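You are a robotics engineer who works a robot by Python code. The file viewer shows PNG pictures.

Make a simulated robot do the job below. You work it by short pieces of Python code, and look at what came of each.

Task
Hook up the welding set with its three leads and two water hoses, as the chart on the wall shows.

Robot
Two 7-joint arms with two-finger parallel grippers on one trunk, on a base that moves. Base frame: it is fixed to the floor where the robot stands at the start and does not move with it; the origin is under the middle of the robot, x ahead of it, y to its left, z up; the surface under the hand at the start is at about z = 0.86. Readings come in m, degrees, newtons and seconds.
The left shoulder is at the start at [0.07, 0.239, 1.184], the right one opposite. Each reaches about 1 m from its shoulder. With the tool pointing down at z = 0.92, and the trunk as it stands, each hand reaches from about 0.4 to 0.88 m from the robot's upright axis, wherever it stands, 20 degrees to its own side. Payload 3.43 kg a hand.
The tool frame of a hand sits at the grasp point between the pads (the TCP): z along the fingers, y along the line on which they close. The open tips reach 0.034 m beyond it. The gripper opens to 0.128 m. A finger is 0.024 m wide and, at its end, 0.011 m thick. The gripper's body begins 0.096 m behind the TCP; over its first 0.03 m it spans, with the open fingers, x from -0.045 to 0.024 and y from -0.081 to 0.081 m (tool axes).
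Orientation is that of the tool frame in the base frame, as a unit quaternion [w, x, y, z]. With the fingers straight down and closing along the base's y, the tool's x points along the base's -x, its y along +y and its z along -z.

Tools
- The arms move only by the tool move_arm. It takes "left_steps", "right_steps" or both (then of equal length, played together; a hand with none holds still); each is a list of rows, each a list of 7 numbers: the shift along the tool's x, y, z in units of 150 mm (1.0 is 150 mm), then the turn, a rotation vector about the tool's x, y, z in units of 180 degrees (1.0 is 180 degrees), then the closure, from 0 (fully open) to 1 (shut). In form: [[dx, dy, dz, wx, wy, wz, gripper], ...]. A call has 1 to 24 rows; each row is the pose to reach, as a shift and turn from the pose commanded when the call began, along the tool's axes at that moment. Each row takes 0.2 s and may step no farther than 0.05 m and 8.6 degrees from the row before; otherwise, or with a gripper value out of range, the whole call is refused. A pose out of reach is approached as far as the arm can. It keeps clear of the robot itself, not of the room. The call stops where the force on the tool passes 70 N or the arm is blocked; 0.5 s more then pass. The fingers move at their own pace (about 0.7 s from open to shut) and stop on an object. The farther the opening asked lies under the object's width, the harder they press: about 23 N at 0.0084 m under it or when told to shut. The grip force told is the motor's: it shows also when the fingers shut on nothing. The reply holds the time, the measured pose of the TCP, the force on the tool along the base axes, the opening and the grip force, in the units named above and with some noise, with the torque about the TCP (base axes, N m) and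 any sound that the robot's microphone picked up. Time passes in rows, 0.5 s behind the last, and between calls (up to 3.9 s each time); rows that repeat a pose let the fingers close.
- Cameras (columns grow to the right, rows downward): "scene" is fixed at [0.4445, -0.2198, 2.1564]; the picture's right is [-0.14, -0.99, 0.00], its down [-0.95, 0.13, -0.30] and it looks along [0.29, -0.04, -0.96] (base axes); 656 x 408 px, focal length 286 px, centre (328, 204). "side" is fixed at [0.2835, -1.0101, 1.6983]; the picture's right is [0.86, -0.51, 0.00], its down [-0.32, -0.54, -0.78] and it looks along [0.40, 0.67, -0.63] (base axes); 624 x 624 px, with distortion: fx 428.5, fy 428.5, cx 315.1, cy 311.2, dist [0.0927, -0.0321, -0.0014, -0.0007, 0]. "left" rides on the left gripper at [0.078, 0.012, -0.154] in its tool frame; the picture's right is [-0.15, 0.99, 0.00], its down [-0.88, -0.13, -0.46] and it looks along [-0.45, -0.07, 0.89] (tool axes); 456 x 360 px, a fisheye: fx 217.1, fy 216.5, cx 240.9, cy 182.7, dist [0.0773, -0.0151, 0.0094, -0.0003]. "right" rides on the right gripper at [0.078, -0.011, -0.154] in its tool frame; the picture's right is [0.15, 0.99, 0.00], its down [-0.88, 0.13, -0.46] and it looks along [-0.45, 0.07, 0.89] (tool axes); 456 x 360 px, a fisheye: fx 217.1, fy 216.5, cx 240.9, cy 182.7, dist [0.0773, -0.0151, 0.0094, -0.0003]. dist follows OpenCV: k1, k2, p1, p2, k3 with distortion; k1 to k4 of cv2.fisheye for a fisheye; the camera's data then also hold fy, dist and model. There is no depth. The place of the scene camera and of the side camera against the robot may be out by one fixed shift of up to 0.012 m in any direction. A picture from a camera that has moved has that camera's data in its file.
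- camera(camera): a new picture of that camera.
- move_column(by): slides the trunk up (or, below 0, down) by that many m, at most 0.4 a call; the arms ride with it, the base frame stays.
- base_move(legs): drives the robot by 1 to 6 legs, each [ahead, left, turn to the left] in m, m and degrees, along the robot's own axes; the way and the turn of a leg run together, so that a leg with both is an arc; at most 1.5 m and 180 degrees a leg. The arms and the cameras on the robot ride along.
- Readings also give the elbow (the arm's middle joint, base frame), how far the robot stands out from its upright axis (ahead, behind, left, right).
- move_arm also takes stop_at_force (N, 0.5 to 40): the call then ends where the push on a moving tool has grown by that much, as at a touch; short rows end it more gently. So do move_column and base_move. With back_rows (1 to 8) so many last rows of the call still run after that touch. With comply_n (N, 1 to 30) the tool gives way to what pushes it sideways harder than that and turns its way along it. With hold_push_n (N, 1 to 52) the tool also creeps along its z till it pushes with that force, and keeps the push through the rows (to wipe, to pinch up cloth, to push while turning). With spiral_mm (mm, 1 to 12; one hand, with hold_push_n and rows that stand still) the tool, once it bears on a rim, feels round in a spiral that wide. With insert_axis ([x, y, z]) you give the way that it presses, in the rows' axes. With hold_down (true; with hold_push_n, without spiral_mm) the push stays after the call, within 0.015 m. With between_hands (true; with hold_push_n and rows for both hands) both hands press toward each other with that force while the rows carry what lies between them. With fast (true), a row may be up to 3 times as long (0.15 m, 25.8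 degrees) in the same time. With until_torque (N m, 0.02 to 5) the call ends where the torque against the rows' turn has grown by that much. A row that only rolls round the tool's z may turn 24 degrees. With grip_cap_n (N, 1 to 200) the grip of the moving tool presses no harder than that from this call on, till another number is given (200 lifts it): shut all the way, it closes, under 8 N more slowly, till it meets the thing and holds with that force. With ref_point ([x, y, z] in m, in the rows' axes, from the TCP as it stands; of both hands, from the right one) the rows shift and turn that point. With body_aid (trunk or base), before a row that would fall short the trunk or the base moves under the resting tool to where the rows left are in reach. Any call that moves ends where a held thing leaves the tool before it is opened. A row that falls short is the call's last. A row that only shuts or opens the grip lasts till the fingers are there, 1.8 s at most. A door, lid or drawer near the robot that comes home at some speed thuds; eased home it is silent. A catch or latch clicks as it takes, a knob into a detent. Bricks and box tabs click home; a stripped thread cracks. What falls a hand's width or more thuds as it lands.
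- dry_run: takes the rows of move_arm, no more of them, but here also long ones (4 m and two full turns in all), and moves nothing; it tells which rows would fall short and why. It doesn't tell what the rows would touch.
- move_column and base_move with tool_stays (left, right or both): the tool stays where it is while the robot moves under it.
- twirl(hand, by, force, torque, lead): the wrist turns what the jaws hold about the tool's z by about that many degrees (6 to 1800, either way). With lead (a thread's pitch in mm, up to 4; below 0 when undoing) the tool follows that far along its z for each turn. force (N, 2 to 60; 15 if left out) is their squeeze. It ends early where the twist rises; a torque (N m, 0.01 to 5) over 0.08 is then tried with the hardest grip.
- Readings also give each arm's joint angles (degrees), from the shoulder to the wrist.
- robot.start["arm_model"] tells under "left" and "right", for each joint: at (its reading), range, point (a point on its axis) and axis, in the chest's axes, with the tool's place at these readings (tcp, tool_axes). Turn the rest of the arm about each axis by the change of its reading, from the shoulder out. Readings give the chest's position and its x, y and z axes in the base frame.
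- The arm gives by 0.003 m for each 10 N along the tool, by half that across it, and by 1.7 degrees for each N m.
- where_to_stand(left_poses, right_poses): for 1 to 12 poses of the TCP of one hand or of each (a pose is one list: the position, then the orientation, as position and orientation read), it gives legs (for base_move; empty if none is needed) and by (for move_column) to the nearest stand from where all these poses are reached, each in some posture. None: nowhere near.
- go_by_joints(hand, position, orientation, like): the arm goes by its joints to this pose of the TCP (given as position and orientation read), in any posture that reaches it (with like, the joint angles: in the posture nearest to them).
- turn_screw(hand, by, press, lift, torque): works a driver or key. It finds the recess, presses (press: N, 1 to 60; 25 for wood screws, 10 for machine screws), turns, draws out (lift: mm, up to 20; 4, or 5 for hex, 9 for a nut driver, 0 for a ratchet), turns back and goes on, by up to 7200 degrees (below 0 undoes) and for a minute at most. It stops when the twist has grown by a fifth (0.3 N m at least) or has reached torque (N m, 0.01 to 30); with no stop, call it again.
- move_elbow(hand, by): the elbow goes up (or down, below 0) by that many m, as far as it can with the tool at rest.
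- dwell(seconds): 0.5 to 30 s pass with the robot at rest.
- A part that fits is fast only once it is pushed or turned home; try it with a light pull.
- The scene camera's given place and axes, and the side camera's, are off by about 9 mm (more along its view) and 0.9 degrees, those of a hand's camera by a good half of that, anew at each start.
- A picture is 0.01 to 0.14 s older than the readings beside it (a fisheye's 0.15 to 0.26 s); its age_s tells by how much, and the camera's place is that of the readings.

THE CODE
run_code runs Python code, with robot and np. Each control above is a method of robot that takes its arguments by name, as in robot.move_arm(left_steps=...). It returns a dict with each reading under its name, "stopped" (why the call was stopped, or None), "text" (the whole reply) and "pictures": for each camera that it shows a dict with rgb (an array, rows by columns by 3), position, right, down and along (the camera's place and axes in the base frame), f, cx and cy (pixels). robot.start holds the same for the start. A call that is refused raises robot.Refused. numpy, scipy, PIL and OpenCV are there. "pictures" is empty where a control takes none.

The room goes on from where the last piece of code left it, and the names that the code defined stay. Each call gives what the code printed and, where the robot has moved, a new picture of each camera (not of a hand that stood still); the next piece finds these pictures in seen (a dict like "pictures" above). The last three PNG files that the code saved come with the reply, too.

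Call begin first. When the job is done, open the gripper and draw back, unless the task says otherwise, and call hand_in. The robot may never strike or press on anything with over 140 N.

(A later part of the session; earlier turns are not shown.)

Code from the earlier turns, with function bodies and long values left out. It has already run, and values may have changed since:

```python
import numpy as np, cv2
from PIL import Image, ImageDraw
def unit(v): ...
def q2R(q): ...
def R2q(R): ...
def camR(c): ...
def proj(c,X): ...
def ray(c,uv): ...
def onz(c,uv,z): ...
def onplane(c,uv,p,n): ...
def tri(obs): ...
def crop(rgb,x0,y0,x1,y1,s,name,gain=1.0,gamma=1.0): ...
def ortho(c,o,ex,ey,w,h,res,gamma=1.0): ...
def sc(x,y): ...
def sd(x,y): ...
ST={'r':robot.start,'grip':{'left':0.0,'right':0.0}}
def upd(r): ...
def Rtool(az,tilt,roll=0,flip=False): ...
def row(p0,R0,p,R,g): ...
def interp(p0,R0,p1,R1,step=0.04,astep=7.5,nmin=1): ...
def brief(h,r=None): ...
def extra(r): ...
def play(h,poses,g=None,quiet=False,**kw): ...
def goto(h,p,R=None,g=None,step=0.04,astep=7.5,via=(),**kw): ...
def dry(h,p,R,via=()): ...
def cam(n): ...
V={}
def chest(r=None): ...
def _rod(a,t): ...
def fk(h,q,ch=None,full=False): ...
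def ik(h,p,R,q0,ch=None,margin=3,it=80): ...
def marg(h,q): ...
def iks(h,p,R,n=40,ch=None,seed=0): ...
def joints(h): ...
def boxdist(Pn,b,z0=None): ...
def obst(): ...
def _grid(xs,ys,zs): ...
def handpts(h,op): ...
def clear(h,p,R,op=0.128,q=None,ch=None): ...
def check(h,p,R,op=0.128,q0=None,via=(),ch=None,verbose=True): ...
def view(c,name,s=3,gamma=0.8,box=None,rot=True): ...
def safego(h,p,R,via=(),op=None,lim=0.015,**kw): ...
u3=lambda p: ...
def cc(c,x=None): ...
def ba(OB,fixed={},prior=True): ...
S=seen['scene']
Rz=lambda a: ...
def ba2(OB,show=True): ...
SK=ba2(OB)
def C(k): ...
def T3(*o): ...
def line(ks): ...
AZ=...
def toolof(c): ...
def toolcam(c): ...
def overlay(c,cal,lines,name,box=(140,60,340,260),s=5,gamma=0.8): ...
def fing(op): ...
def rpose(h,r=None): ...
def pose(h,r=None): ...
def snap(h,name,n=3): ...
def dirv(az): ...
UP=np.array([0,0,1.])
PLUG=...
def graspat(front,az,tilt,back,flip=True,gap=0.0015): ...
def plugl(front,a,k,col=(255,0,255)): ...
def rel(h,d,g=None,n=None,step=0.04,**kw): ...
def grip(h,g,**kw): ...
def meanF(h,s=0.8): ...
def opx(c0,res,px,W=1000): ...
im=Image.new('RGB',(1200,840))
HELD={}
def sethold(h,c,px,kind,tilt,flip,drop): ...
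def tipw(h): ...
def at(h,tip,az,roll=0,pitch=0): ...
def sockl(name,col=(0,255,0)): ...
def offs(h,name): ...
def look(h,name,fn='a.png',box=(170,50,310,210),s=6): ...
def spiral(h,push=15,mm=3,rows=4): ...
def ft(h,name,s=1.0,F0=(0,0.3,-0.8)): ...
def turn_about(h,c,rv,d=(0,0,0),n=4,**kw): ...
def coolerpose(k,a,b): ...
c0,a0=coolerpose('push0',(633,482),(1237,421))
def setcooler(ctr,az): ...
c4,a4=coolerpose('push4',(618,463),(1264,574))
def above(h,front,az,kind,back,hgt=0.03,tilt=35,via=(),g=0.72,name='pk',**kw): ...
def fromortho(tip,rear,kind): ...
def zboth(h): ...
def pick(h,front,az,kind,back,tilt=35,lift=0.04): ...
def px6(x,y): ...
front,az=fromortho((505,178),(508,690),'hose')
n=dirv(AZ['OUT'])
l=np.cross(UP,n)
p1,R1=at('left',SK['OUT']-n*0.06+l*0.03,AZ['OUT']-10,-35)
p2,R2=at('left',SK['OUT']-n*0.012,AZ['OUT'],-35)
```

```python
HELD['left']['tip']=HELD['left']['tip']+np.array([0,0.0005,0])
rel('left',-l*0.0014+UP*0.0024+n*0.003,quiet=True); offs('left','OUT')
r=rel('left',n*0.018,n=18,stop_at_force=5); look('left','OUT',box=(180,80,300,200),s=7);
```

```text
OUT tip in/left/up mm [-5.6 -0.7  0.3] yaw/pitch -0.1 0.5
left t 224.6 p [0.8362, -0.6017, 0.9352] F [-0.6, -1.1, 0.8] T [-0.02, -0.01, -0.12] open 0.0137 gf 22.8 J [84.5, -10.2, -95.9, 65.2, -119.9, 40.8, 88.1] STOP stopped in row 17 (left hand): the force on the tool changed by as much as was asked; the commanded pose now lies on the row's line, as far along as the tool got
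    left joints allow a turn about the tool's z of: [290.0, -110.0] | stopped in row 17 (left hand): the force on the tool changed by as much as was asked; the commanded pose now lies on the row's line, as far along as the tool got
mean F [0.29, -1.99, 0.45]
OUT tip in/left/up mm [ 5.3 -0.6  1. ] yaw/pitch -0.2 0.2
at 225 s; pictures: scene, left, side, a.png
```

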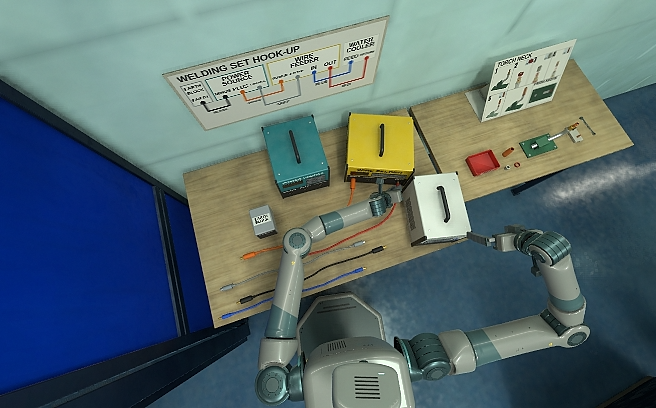

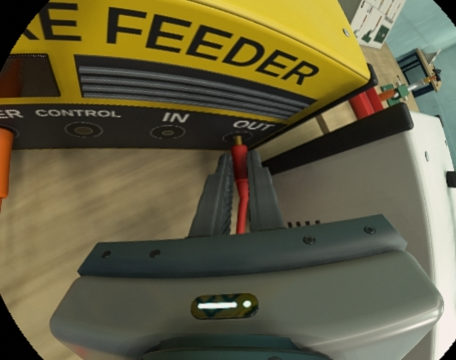

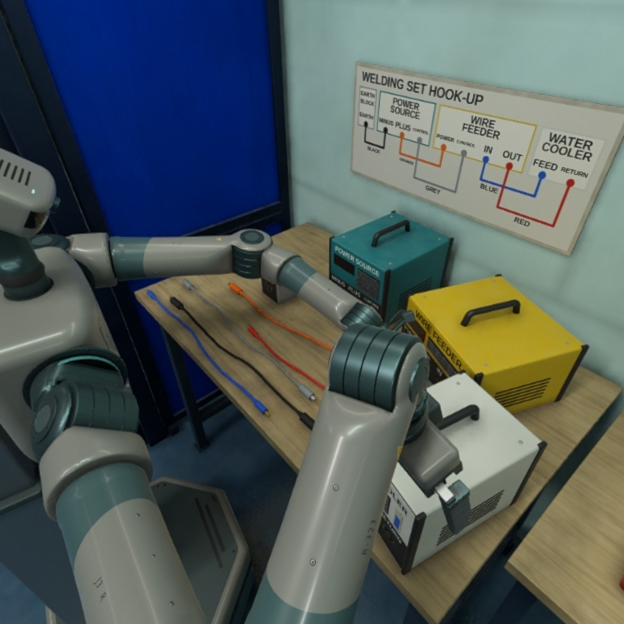

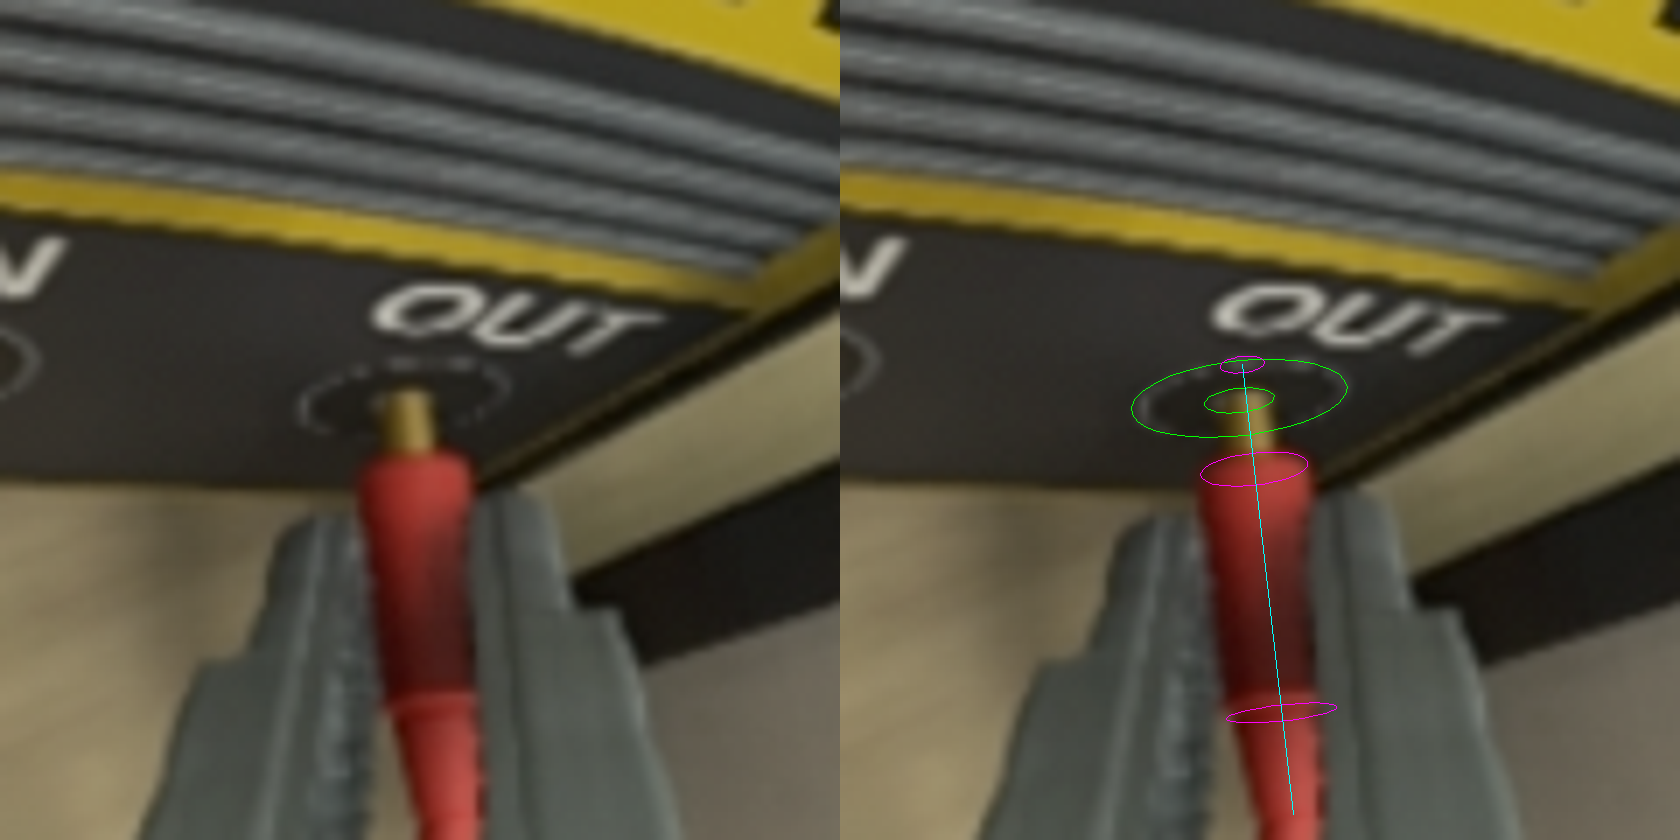

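```python
def sounds(r):
    s=[x for x in extra(r).split(' | ') if x and 'joints allow' not in x]
    if s: print('  >>',s)
def state(h,name,s=0.6):
    r=upd(robot.dwell(seconds=s)); sounds(r); n=dirv(AZ[name]); l=np.cross(UP,n); B=np.array([n,l,UP])
    F=B@(np.array(r[h+'_mean force'])-ST['F0']); H=HELD[h]
    p,R=pose(h); p2,R2=rpose(h); o=B@((p+R@H['tip']+p2+R2@H['tip'])/2-SK[name]); a=B@(R@H['a'])
    M=B@(np.array(r[h+'_wrist_torque'])-np.cross(SK[name]-p,B.T@F))
    print('F',F.round(1),'M',M.round(2),'tip',(o*1e3).round(1),'yaw/pitch',np.degrees(np.arcsin(a[1:])).round(1),'op',r[h+'_opening']); return F,o,a
def seat(h,name,fmax=24,step=0.002,nmax=14):
    n=dirv(AZ[name]); l=np.cross(UP,n); F,o,a=state(h,name)
    for i in range(nmax):
        lat=np.clip(F[1:]*0.00012,-0.0006,0.0006); st=min(step,max(0.0008,(fmax+1.5+F[0])*0.0004))
        r=rel(h,n*st+l*lat[0]+UP*lat[1],n=2,quiet=True); sounds(r)
        F,o,a=state(h,name)
        if -F[0]>fmax or r['stopped']: break
    return F,o
def tug(h,name,pull=6,push=12):
    n=dirv(AZ[name]); l=np.cross(UP,n)
    F,o,a=state(h,name)
    for tgt in(0,pull,pull,-push,0):
        d=(F[0]-tgt)*0.00040; lat=np.clip(F[1:]*0.0001,-0.0005,0.0005)*(abs(d)<0.004)
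        r=rel(h,n*d+l*lat[0]+UP*lat[1],n=int(abs(d)/0.002)+1,quiet=True); sounds(r); F,o,a=state(h,name)
seat('left','OUT'); look('left','OUT',box=(180,80,300,200),s=7);
```

```text
F [ 1.5 -3.2  1.4] M [ 0.02 -0.03 -0.01] tip [ 4.5 -1.5  1. ] yaw/pitch [-0.2  0.2] op 0.0137
F [-3.9  0.2  0.6] M [ 0.06  0.01 -0.  ] tip [ 4.5 -2.3  1.4] yaw/pitch [-0.1 -0.1] op 0.0137
F [-3.7  0.8  1.4] M [ 0.   -0.02 -0.04] tip [ 7.2 -1.2  0.5] yaw/pitch [-0.1 -0.1] op 0.0137
F [-4.3 -0.8 -0.3] M [ 0.01 -0.03 -0.02] tip [ 9.8 -1.   1.4] yaw/pitch [-0.2 -0.2] op 0.0137
F [-7.8  1.4  1.6] M [ 0.04 -0.05 -0.03] tip [10.  -1.7  1.8] yaw/pitch [-0.2 -0.2] op 0.0137
F [-10.7   1.7   0. ] M [ 0.05 -0.03 -0.02] tip [11.7 -1.9  0.5] yaw/pitch [-0.3 -0.6] op 0.0137
F [-13.9   2.3  -1.3] M [ 0.03 -0.    0.01] tip [11.8 -1.6  1.7] yaw/pitch [-0.3 -0.8] op 0.0137
F [-15.3   2.2   0.3] M [ 0.02  0.03 -0.  ] tip [10.5 -1.5  1.1] yaw/pitch [-0.5 -0.9] op 0.0137
  >> ['heard: snap']
F [-11.2   0.9   0. ] M [-0.01  0.01 -0.01] tip [14.7 -1.6  1.6] yaw/pitch [-0.3 -0.7] op 0.0137
F [-15.8   0.7   0.2] M [-0.01 -0.06  0.03] tip [15.4 -1.4  1.1] yaw/pitch [-0.5 -0.7] op 0.0137
F [-20.6   1.3   2. ] M [ 0.04 -0.07  0.07] tip [15.5 -1.4  1.1] yaw/pitch [-0.6 -0.8] op 0.0137
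F [-24.9   2.    2.1] M [ 0.02 -0.08  0.06] tip [16.  -2.   0.6] yaw/pitch [-0.8 -1.2] op 0.0137
mean F [-23.53, 7.41, 1.71]
OUT tip in/left/up mm [16.7 -2.4  1.1] yaw/pitch -0.8 -1.2
at 240 s; pictures: scene, left, side, a.png
```

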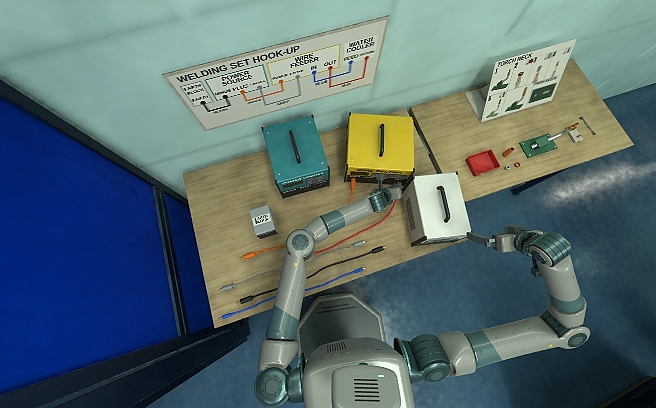

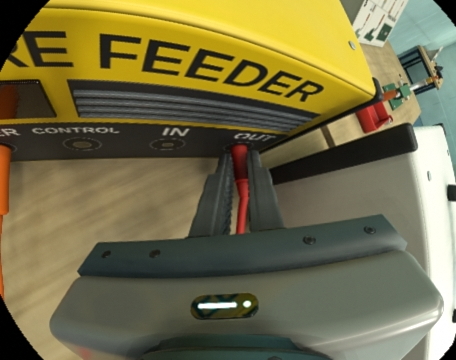

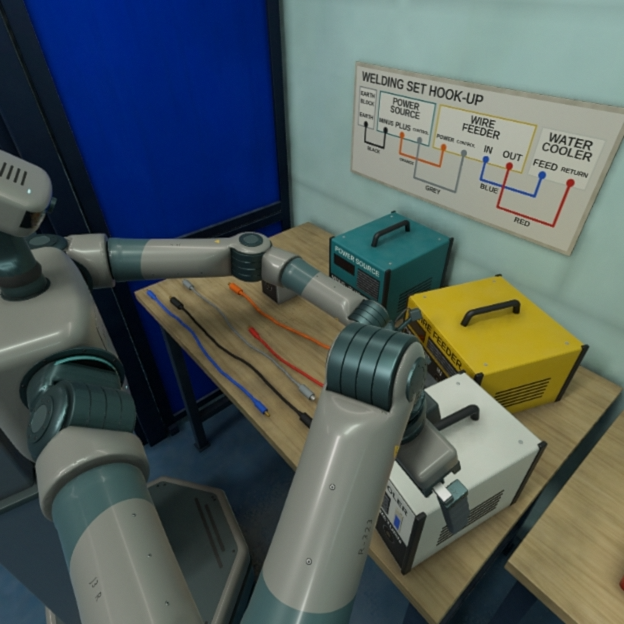

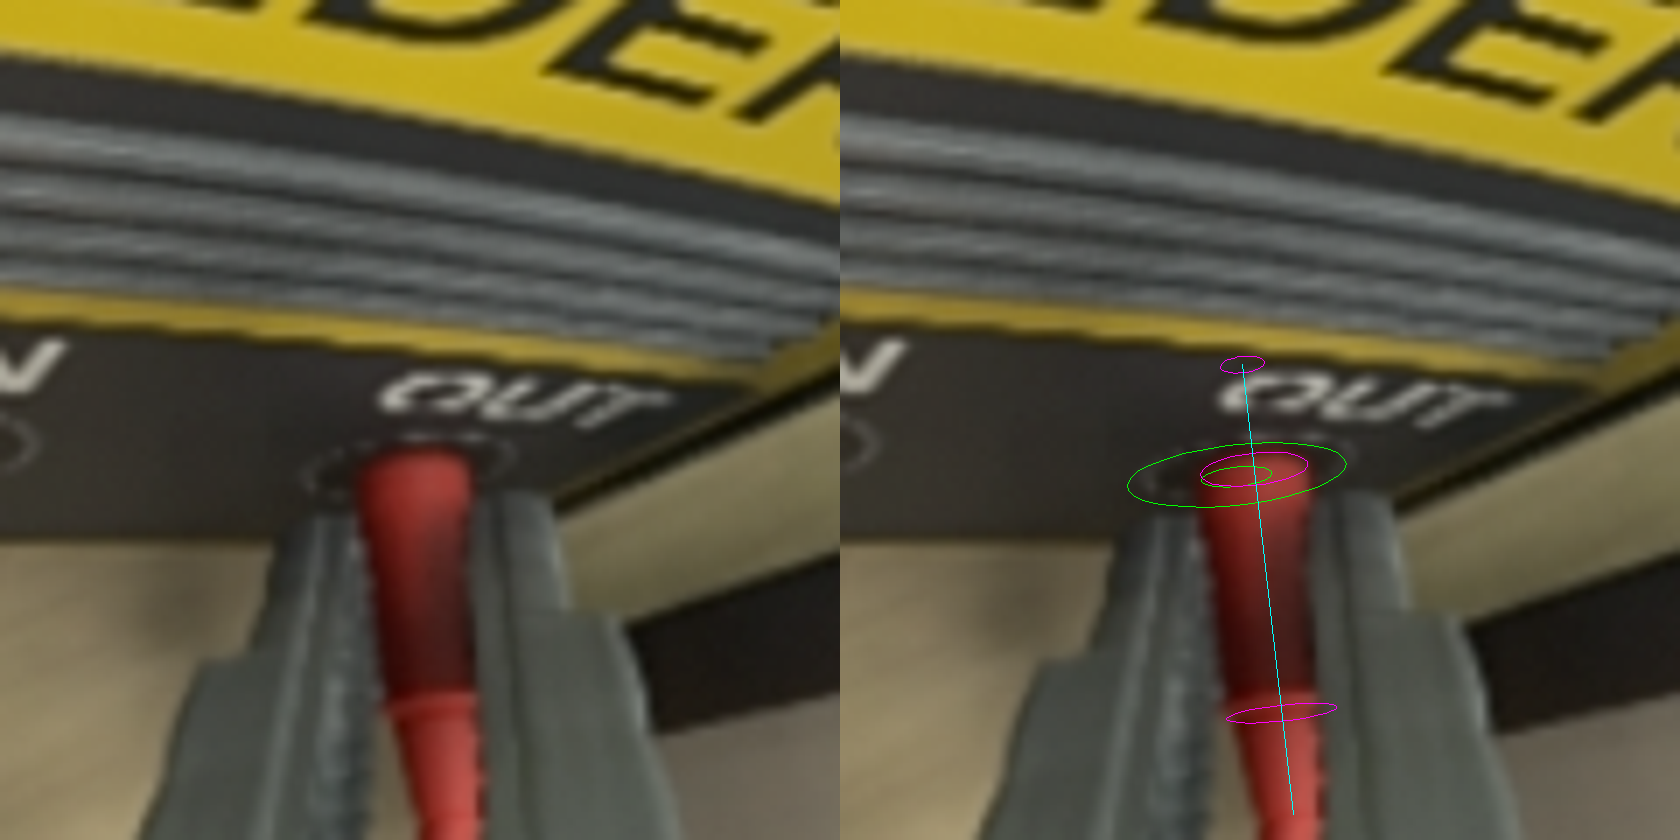

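```python
tug('left','OUT')
grip('left',1-0.023/0.128,quiet=True); p,R=pose('left')
rel('left',-R[:,2]*0.06,step=0.01); c=snap('left','OUTdone'); view(c,'a.png',s=6,box=(170,50,310,210))
```

```text
F [-24.8   1.5   2.3] M [ 0.03 -0.06  0.05] tip [16.1 -2.1  0.5] yaw/pitch [-0.8 -1.2] op 0.0137
F [-4.  -2.4  0.2] M [0.04 0.03 0.01] tip [15.6 -2.1  1.1] yaw/pitch [-0.4 -0.4] op 0.0137
F [ 4.6 -4.1 -0.1] M [ 0.05  0.1  -0.04] tip [16.3 -2.2  1.1] yaw/pitch [-0.2  0.1] op 0.0137
F [ 4.4 -2.9 -0.1] M [-0.01 -0.01 -0.05] tip [15.3 -2.2  1.3] yaw/pitch [0.1 0.1] op 0.0137
F [-6.4 -1.7 -1.8] M [ 0.03  0.02 -0.03] tip [16.7 -2.1  1.1] yaw/pitch [-0.4 -0.5] op 0.0137
F [-3.3 -0.9  0.5] M [ 0.05  0.03 -0.03] tip [16.3 -2.1  1.1] yaw/pitch [-0.2 -0.3] op 0.0137
left t 251.1 p [0.8182, -0.5689, 0.9773] F [-0.7, -0.1, 0.5] T [-0.04, 0.0, -0.01] open 0.0226 gf 0.0 J [87.9, -4.5, -93.9, 76.6, -121.7, 45.8, 93.3]  
    left joints allow a turn about the tool's z of: [220.0, -110.0]
at 252 s; pictures: scene, left, side, a.png
```

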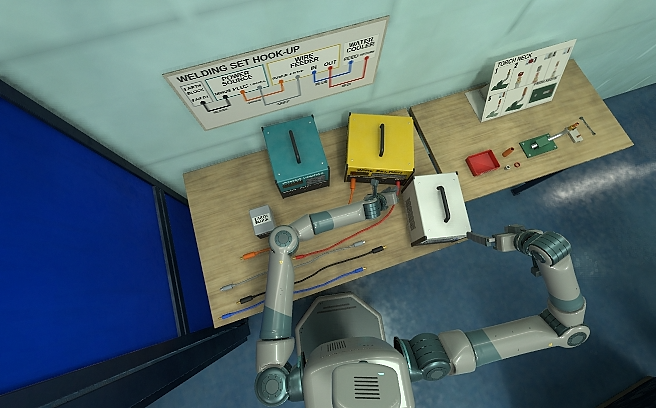

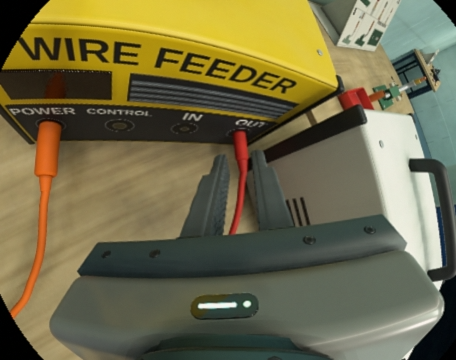

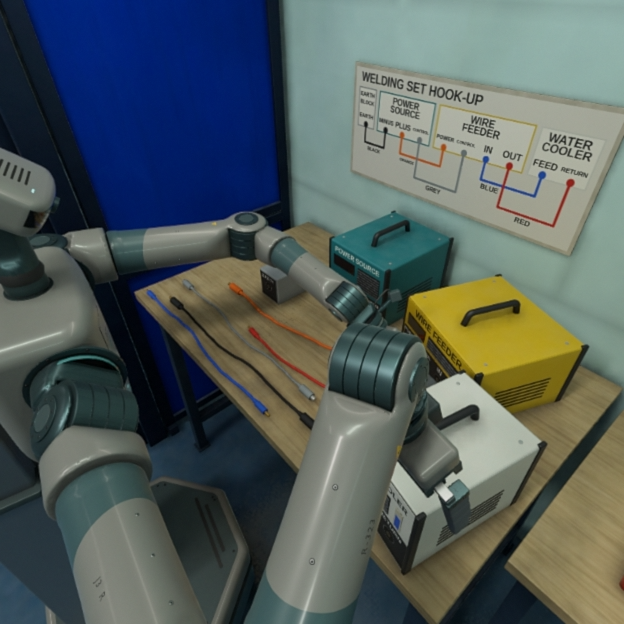

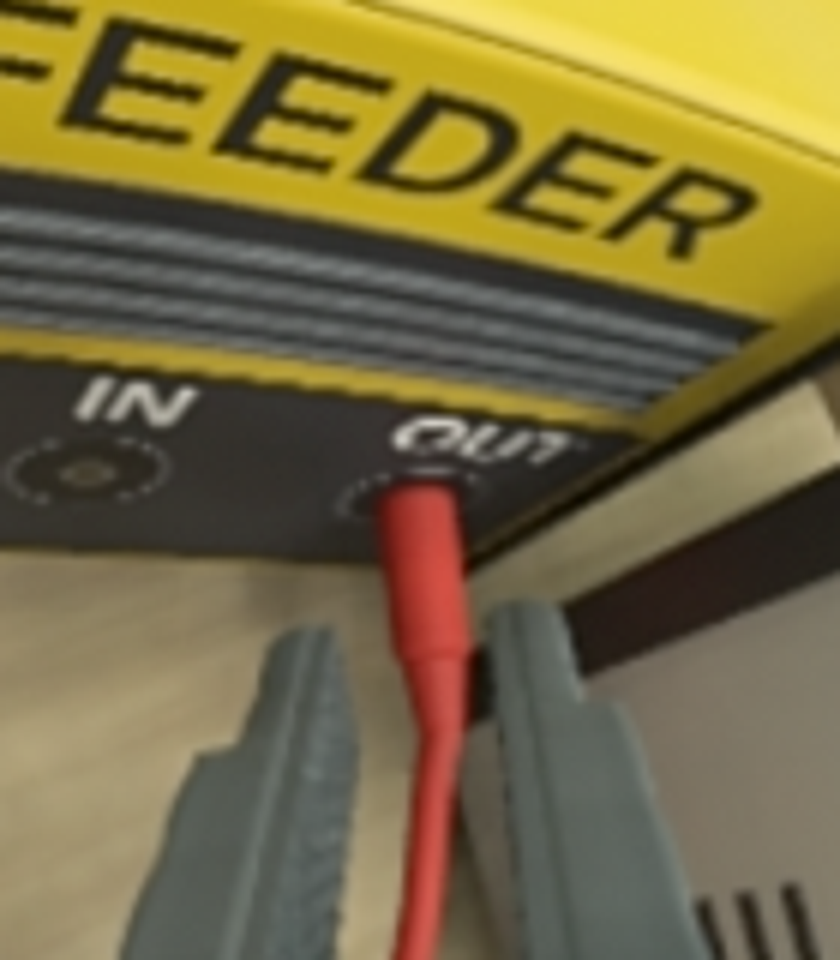

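```python
safego('left',[0.72,0.08,1.42],Rtool(-10,70,flip=True),via=[([0.76,-0.50,1.06],Rtool(-25,40,roll=-20,flip=True)),([0.72,-0.25,1.25],Rtool(-30,55,flip=True))],g=0.72)
print(ST['r']['left_elbow'])
S=cam('scene'); im=ortho(S,[0.68,-0.3,0.868],[0,-1,0],[-1,0,0],1.3,0.7,0.001); Image.fromarray(im).save('a.png')
```

```text
ok [ 134.   68.  -87.  116. -101.   68.   45.] {'fing': ('wf', 0.047), 'body': ('wc', 0.073), 'cam': ('wf', 0.117), 'wrist': ('wf', 0.143), 'fore': ('screen', -0.031), 'upper': ('screen', -0.043)}
Traceback (most recent call last):
  File "code50", line 2, in <module>
    safego('left',[0.72,0.08,1.42],Rtool(-10,70,flip=True),via=[([0.76,-0.50,1.06],Rtool(-25,40,roll=-20,flip=True)),([0.72,-0.25,1.25],Rtool(-30,55,flip=True))],g=0.72)
    ~~~~~~^^^^^^^^^^^^^^^^^^^^^^^^^^^^^^^^^^^^^^^^^^^^^^^^^^^^^^^^^^^^^^^^^^^^^^^^^^^^^^^^^^^^^^^^^^^^^^^^^^^^^^^^^^^^^^^^^^^^^^^^^^^^^^^^^^^^^^^^^^^^^^^^^^^^^^^^^^^^^^^
  File "code9", line 10, in safego
    if m<lim: raise Exception('too close')
              ^^^^^^^^^^^^^^^^^^^^^^^^^^^^
Exception: too close
at 252 s; pictures: none, as the robot has not moved
```

```python
safego('left',[0.95,-0.10,1.42],Rtool(-15,60,flip=True),via=[([0.77,-0.50,1.06],Rtool(-25,40,roll=-20,flip=True)),([0.85,-0.3,1.25],Rtool(-25,52,flip=True))],g=0.72,lim=0.04)
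print(ST['r']['left_elbow'])
S=cam('scene'); im=ortho(S,[0.68,-0.3,0.868],[0,-1,0],[-1,0,0],1.3,0.7,0.001); Image.fromarray(im).save('a.png')
```

```text
ok [123.  30. -91.  72. -97.  61.  33.] {'fing': ('wf', 0.047), 'body': ('wc', 0.075), 'cam': ('wf', 0.119), 'wrist': ('wf', 0.144), 'fore': ('wf', 0.181), 'upper': ('eb', 0.171)}
left t 256.1 p [0.9477, -0.1015, 1.4217] F [-0.2, 0.2, 0.6] T [0.02, 0.02, 0.0] open 0.0358 gf 0.1 J [123.4, 30.6, -90.0, 72.8, -97.6, 62.4, 33.4]  
    left joints allow a turn about the tool's z of: [200.0, -140.0]
[0.519, 0.151, 1.3932]
at 256 s; pictures: scene, left, side, a.png
```

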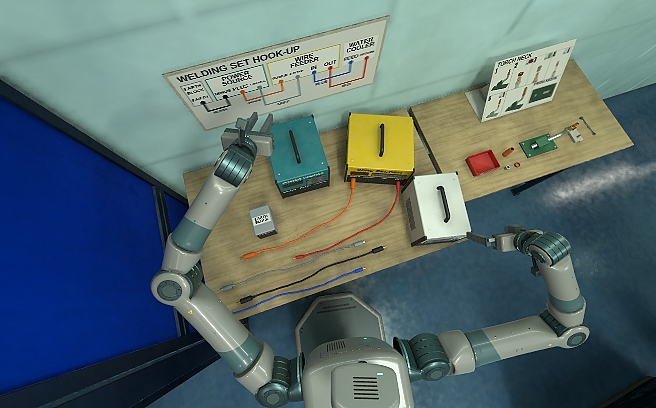

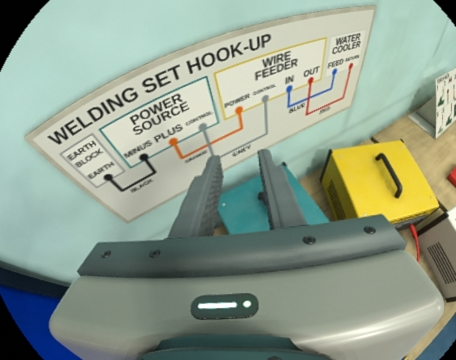

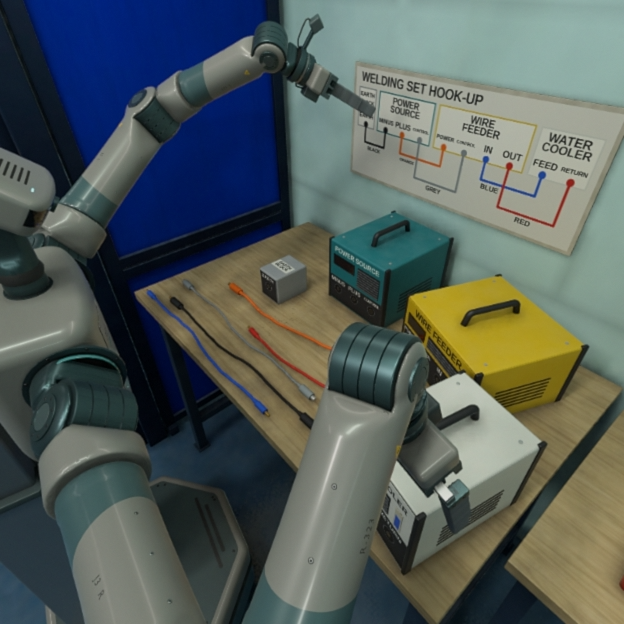

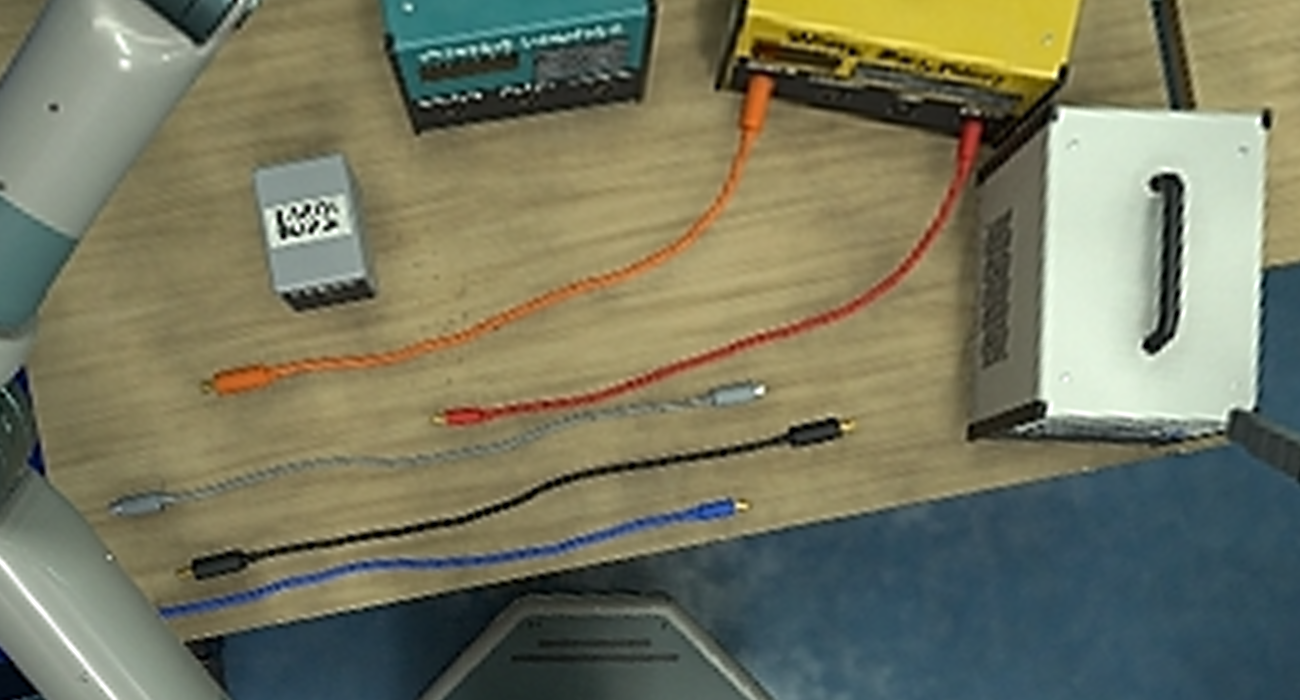

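```python
def cooler_sockets(ctr,az):
    Q=Rz(az-a0)
    for k in('FEED','RETURN'):
        SK[k]=ctr+Q@(SK0[k]-c0); AZ[k]=az
SK0={k:v.copy() for k,v in SK.items()}; cooler_sockets(c4,a4); print(SK['FEED'],SK['RETURN'])
def chst(dx=0,dy=0,dz=0,dh=0):
    p,R=chest(); return p+[dx,dy,dz],Rz(dh)@R
def simpath(h,wps,q0,ch):
    q=np.array(q0,float); p0,R0=wps[0]; q,ok=ik(h,np.array(p0,float),R0,q,ch); print('  start',ok,q.round(0)); p0=np.array(p0,float)
    for p1,R1 in wps[1:]:
        p1=np.array(p1,float); allok=True
        for a,b in interp(p0,R0,p1,R1,0.02,5):
            q,ok=ik(h,a,b,q,ch); allok&=ok
        print('  ',allok,q.round(0),fk(h,q,ch,True)[2][3].round(2)); p0,R0=p1,R1
F=lambda az,t=35: Rtool(az,t,flip=True)
wps=[([0.603,-0.15,0.897],F(95)),([0.60,-0.2,1.05],F(120,20)),([0.55,-0.3,1.15],F(180,0)),([0.50,-0.45,1.2],F(240,0)),([0.45,-0.62,1.1],F(290,15)),([0.47,-0.77,0.98],F(345,30)),([0.535,-0.78,0.94],F(358))]
for dx,dy,dz in((0,0,0.1),(0,0,0.25),(-0.08,-0.1,0.2),(-0.05,-0.2,0.2)):
    print(dx,dy,dz); simpath('right',wps,[85,-5,-95,80,90,-55,160],chst(dx,dy,dz))
```

```text
[ 0.5757 -0.6918  0.9119] [ 0.5719 -0.7814  0.9124]
0 0 0.1
  start True [ 58.  18. -81. 107.  67. -63. 168.]
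   True [ 79.  16. -78. 108.  92. -85. 151.] [ 0.61 -0.6   1.21]
   True [  92.   19.  -74.  124.  102. -103.  106.] [ 0.61 -0.62  1.31]
   True [  90.   38.  -57.  138.  116. -111.   45.] [ 0.55 -0.76  1.3 ]
   False [ 135.   61. -132.  141.  101.  -86.  -39.] [ 0.37 -0.88  1.43]
   False [ 151.  134. -139.  141.   54.  -95. -151.] [ 0.08 -0.84  1.02]
   False [ 156.  140. -144.  135.   50.  -86. -169.] [ 0.09 -0.81  0.98]
0 0 0.25
  start True [  63.   14. -108.   91.   69.  -34.  166.]
   True [  84.   15. -108.  104.   91.  -56.  147.] [ 0.62 -0.59  1.38]
   True [ 101.   18. -110.  126.   89.  -71.  107.] [ 0.61 -0.61  1.5 ]
   False [ 114.   39. -117.  141.   95.  -69.   36.] [ 0.52 -0.76  1.56]
   False [ 111.   54. -144.  141.   69.  -72.  -22.] [ 0.45 -0.85  1.5 ]
   False [  88.   93. -144.  134.    6.  -50.  -84.] [ 0.2  -0.94  1.4 ]
   True [  84.   84. -144.  120.   -7.  -36.  -77.] [ 0.26 -0.94  1.4 ]
-0.08 -0.1 0.2
  start True [  67.    1. -102.   71.   88.  -40.  151.]
   True [ 84.   1. -99.  79. 100. -66. 134.] [ 0.54 -0.59  1.33]
   True [ 98.   7. -99. 103.  97. -81.  94.] [ 0.54 -0.63  1.44]
   True [102.  28. -94. 125.  99. -85.  36.] [ 0.5  -0.79  1.46]
   False [  98.   44. -111.  141.   79.  -91.  -12.] [ 0.45 -0.89  1.41]
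   False [  96.   70. -144.  140.   18.  -66.  -70.] [ 0.28 -1.01  1.37]
   True [  93.   68. -144.  127.    8.  -50.  -76.] [ 0.3  -1.    1.36]
-0.05 -0.2 0.2
  start True [  65.  -12. -102.   60.   86.  -40.  154.]
   True [ 83. -12. -98.  68.  99. -67. 137.] [ 0.56 -0.59  1.32]
   True [ 97.  -6. -97.  93.  97. -82.  98.] [ 0.57 -0.63  1.43]
   True [100.  13. -91. 120.  99. -86.  47.] [ 0.57 -0.78  1.45]
   False [  95.   25. -107.  141.   84.  -92.    6.] [ 0.55 -0.87  1.41]
   False [  90.   47. -144.  141.   20.  -77.  -48.] [ 0.45 -1.01  1.36]
   False [  87.   52. -144.  136.    5.  -69.  -61.] [ 0.42 -1.04  1.34]
at 256 s; pictures: none, as the robot has not moved
```

```python
for dx,dy,dz in((-0.15,0.0,0.1),(-0.15,0.0,0.2),(-0.2,-0.05,0.15),(-0.22,0.0,0.15)):
    print(dx,dy,dz); simpath('right',wps,[85,-5,-95,80,90,-55,160],chst(dx,dy,dz))
```

```text
-0.15 0.0 0.1
  start True [ 74.  13. -94.  77.  97. -50. 142.]
   True [ 90.  11. -92.  77. 107. -77. 124.] [ 0.47 -0.56  1.28]
   True [102.  19. -90.  98. 102. -92.  79.] [ 0.45 -0.62  1.37]
   True [ 103.   40.  -82.  113.  106. -101.   16.] [ 0.39 -0.76  1.36]
   True [  95.   60.  -88.  131.   87. -105.  -41.] [ 0.29 -0.87  1.3 ]
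   True [  81.   88.  -99.  130.   50.  -63. -112.] [ 0.1  -0.94  1.27]
   True [  78.   83. -102.  117.   47.  -45. -125.] [ 0.13 -0.94  1.26]
-0.15 0.0 0.2
  start True [ 67.   9. -97.  67.  99. -44. 132.]
   True [ 84.  10. -98.  75. 104. -69. 121.] [ 0.47 -0.56  1.33]
   True [ 98.  19. -99. 100.  96. -82.  80.] [ 0.46 -0.62  1.43]
   True [101.  41. -96. 117.  98. -88.  16.] [ 0.39 -0.77  1.44]
   True [  96.   59. -107.  131.   75.  -91.  -38.] [ 0.29 -0.86  1.4 ]
   True [  87.   81. -122.  123.   34.  -52.  -98.] [ 0.14 -0.93  1.36]
   True [  83.   75. -124.  109.   28.  -34. -104.] [ 0.18 -0.92  1.34]
-0.2 -0.05 0.15
  start True [ 69.  -0. -91.  52. 103. -52. 126.]
   True [ 86.  -0. -92.  55. 106. -78. 113.] [ 0.42 -0.53  1.3 ]
   True [ 98.  11. -94.  84.  98. -89.  73.] [ 0.42 -0.61  1.39]
   True [101.  32. -88. 104. 101. -95.  13.] [ 0.37 -0.76  1.4 ]
   True [ 95.  50. -97. 123.  82. -97. -38.] [ 0.3  -0.87  1.35]
   True [  86.   75. -111.  124.   43.  -62.  -99.] [ 0.14 -0.97  1.31]
   True [  82.   71. -113.  111.   39.  -43. -111.] [ 0.16 -0.96  1.29]
-0.22 0.0 0.15
  start True [ 70.   4. -90.  52. 105. -54. 121.]
   True [ 86.   4. -92.  56. 107. -79. 109.] [ 0.41 -0.51  1.3 ]
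   True [ 98.  16. -94.  84.  98. -89.  68.] [ 0.39 -0.6   1.39]
   True [101.  37. -89. 102. 100. -95.   6.] [ 0.33 -0.74  1.4 ]
   True [ 96.  55. -98. 118.  80. -96. -47.] [ 0.25 -0.85  1.35]
   True [  86.   77. -109.  117.   48.  -56. -109.] [ 0.1  -0.92  1.31]
   True [  82.   72. -112.  103.   47.  -37. -122.] [ 0.14 -0.91  1.3 ]
at 256 s; pictures: none, as the robot has not moved
```

```python
crop(S['rgb'],436,228,656,408,5,'a.png',gamma=0.5)
for z in(0,0.5,0.9,1.2): print(z,onz(S,(637,377),z),onz(S,(580,407),z))
c=V['L7']; print(onz(C('L7'),u3((1225,168)),0))
```

```text
0 [-0.3684 -2.1788  0.    ] [-0.4798 -1.7364  0.    ]
0.5 [-0.1799 -1.7246  0.5   ] [-0.2655 -1.3847  0.5   ]
0.9 [-0.0291 -1.3612  0.9   ] [-0.094  -1.1034  0.9   ]
1.2 [ 0.084  -1.0887  1.2   ] [ 0.0345 -0.8924  1.2   ]
[ 0.0647 -2.8596  0.    ]
at 256 s; pictures: a.png
```

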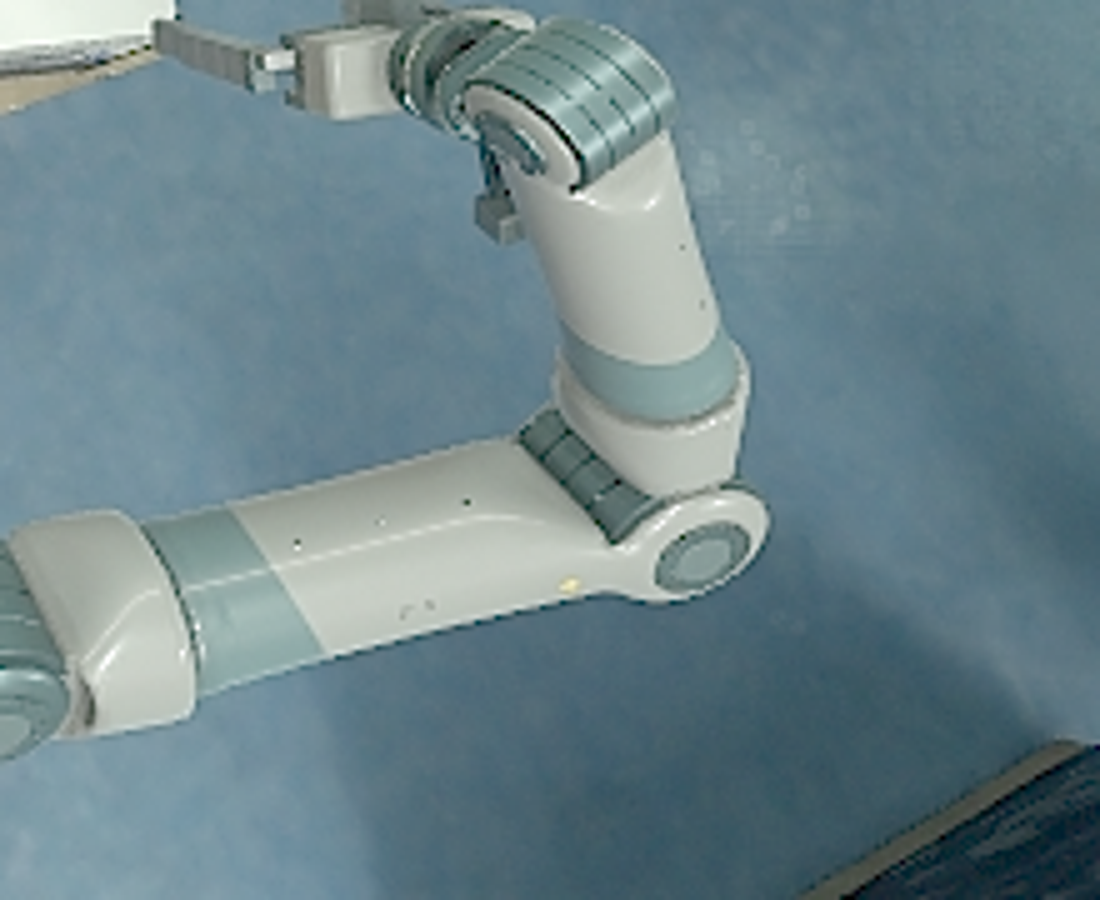

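```python
safego('right',[0.45,-0.85,1.10],Rtool(90,-5),via=[([0.48,-0.85,1.14],Rtool(45,10))]); c=snap('right','back1'); view(c,'a.png')
im=ortho(cc(c),[-0.2,-0.8,0.0],[0,-1,0],[-1,0,0],3,2.4,0.003,gamma=0.7); Image.fromarray(im).save('b.png')
```

```text
ok [  86.   99.  -59.  122.  101. -114.  -65.] {'fing': ('wc', 0.046), 'body': ('wc', 0.143), 'cam': ('wc', 0.221), 'wrist': ('wc', 0.206), 'fore': ('wc', 0.247), 'upper': ('wc', 0.31)}
right t 260.2 p [0.447, -0.8504, 1.0999] F [-0.2, -0.1, 0.1] T [0.01, 0.0, 0.0] open 0.128 gf 0.1 J [92.1, 99.4, -64.4, 124.0, 100.7, -115.0, -64.3]  
    right joints allow a turn about the tool's z of: [230.0, -100.0]
at 261 s; pictures: scene, right, side, a.png, b.png
```

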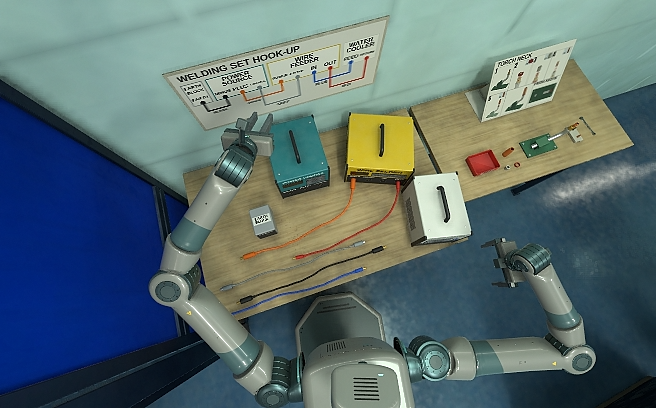

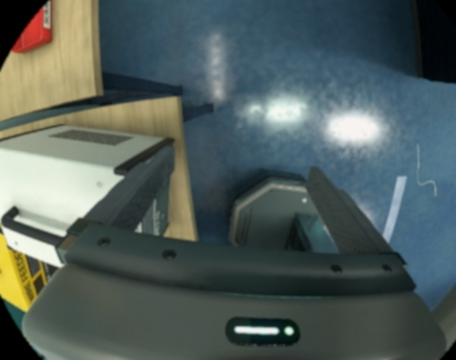

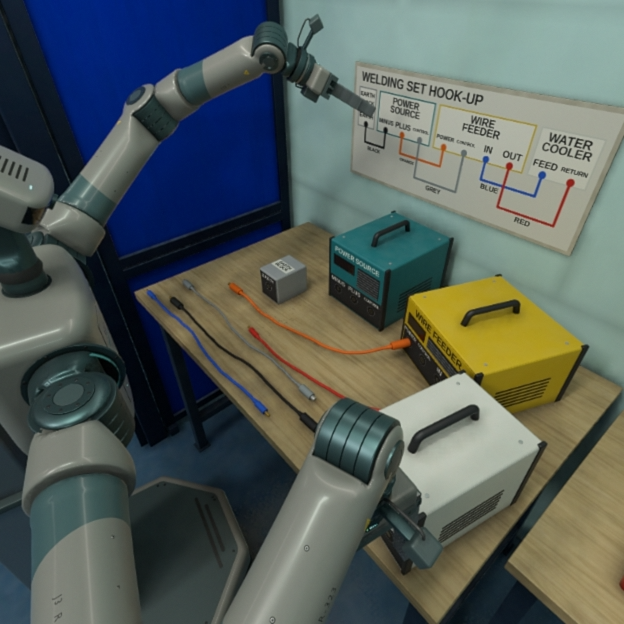

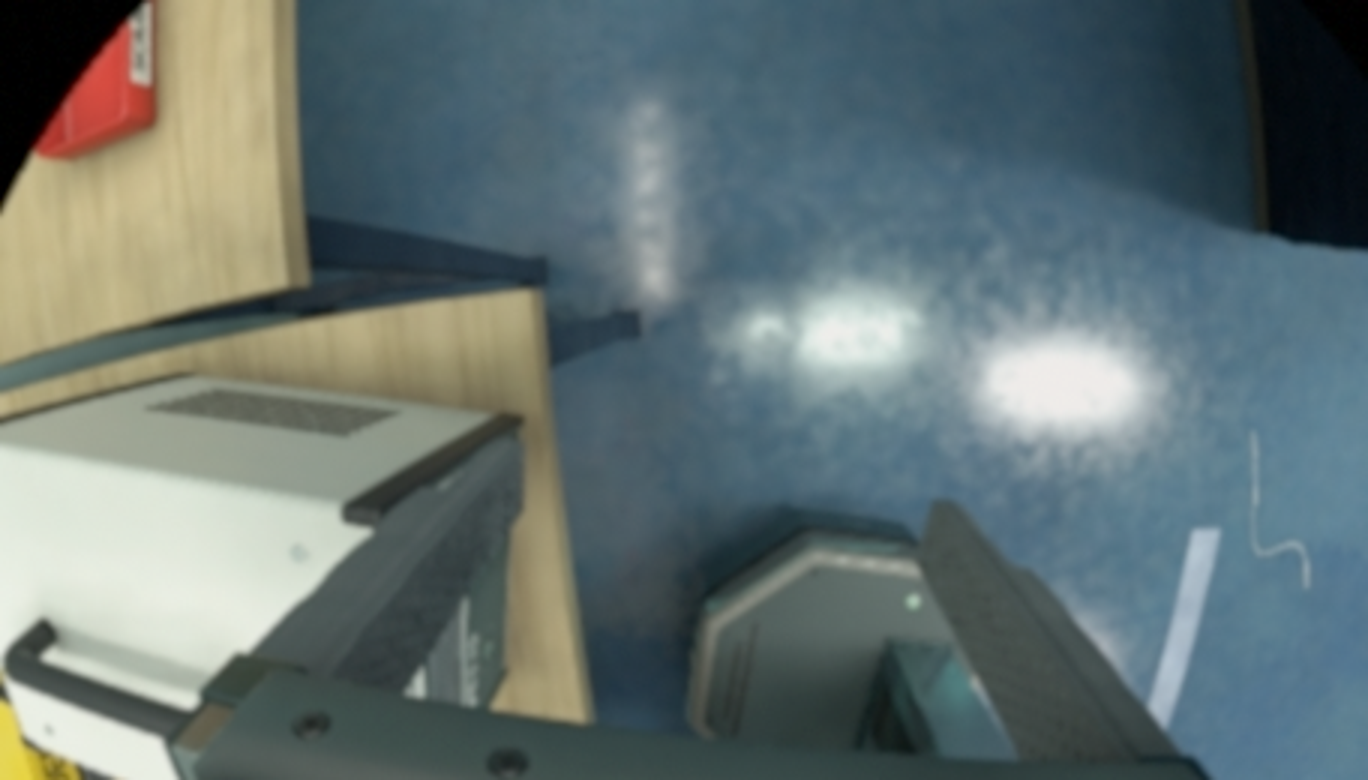

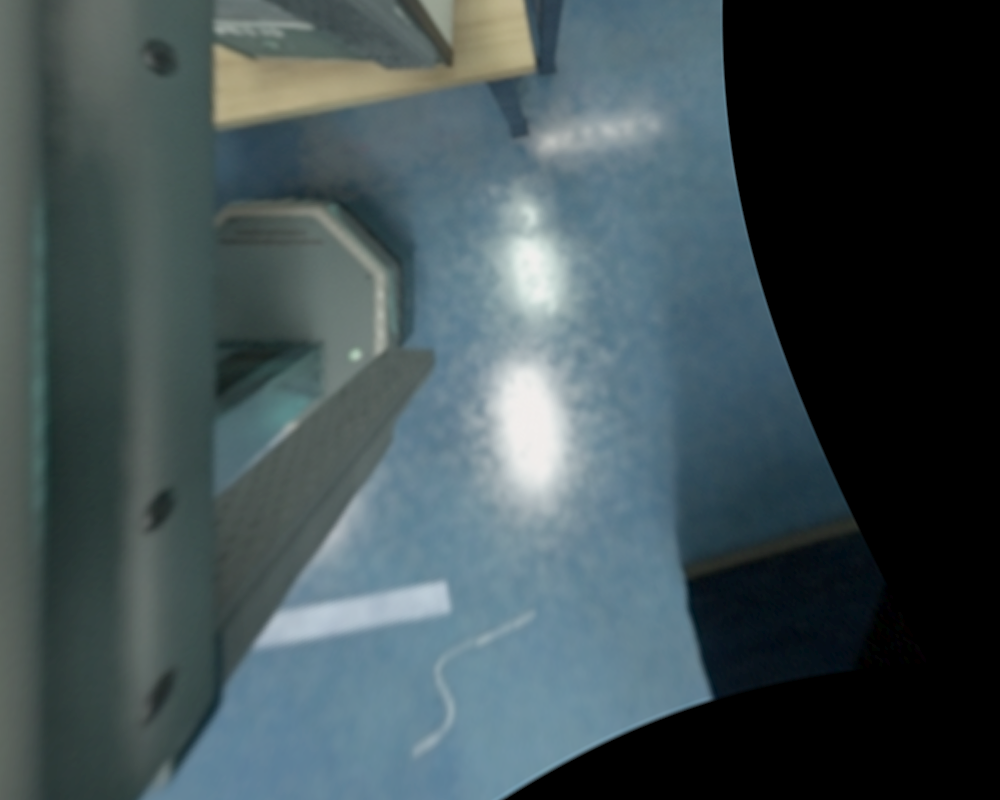

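```python
r=upd(robot.move_column(by=0.15)); r=upd(robot.base_move(legs=[[-0.15,0,0]])); print(r['robot x, y, heading'],r['chest position'],r['stopped'])
safego('right',[0.47,-0.74,0.96],Rtool(0,55,flip=True),via=[([0.38,-0.82,1.12],Rtool(135,0)),([0.42,-0.78,1.04],Rtool(0,30,flip=True))]); view(snap('right','wc4'),'a.png')
safego('right',[0.49,-0.68,0.95],Rtool(-25,50,flip=True)); view(snap('right','wc5'),'b.png')
safego('right',[0.52,-0.77,0.95],Rtool(0,38,flip=True)); view(snap('right','wc6'),'c.png')
```

```text
[-0.018, -0.276, -0.2] [-0.0157, -0.2773, 1.3348] None
ok [  66.   86. -113.  128.  -18.  -44.  -75.] {'fing': ('wc', 0.065), 'body': ('wc', 0.166), 'cam': ('wc', 0.18), 'wrist': ('wc', 0.202), 'fore': ('wc', 0.242), 'upper': ('wc', 0.474)}
right t 270.2 p [0.4711, -0.7413, 0.9617] F [-0.2, -0.1, -0.3] T [0.04, 0.04, 0.02] open 0.128 gf 0.0 J [57.0, 86.7, -103.9, 128.9, -17.6, -43.5, -76.2]  
    right joints allow a turn about the tool's z of: [250.0, -100.0]
ok [  58.   67. -100.  133.    3.  -85.  -70.] {'fing': ('wc', 0.027), 'body': ('wc', 0.121), 'cam': ('wc', 0.132), 'wrist': ('wc', 0.163), 'fore': ('wc', 0.2), 'upper': ('wc', 0.332)}
right t 272.3 p [0.494, -0.6801, 0.9512] F [0.8, -0.5, -0.2] T [-0.03, -0.02, 0.0] open 0.128 gf 0.1 J [57.7, 66.9, -99.1, 133.8, 2.9, -85.4, -71.3]  
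    right joints allow a turn about the tool's z of: [350.0, -120.0]
ok [  69.   83. -102.  117.   32.  -39. -115.] {'fing': ('wc', 0.019), 'body': ('wc', 0.091), 'cam': ('wc', 0.095), 'wrist': ('wc', 0.118), 'fore': ('wc', 0.156), 'upper': ('wc', 0.359)}
right t 274.3 p [0.5204, -0.7689, 0.9515] F [0.4, 0.2, 0.1] T [0.01, 0.03, -0.03] open 0.128 gf 0.1 J [68.2, 82.9, -100.4, 118.6, 31.8, -39.5, -114.2]  
    right joints allow a turn about the tool's z of: [290.0, -60.0]
at 275 s; pictures: scene, right, left, side, a.png, b.png, c.png
```

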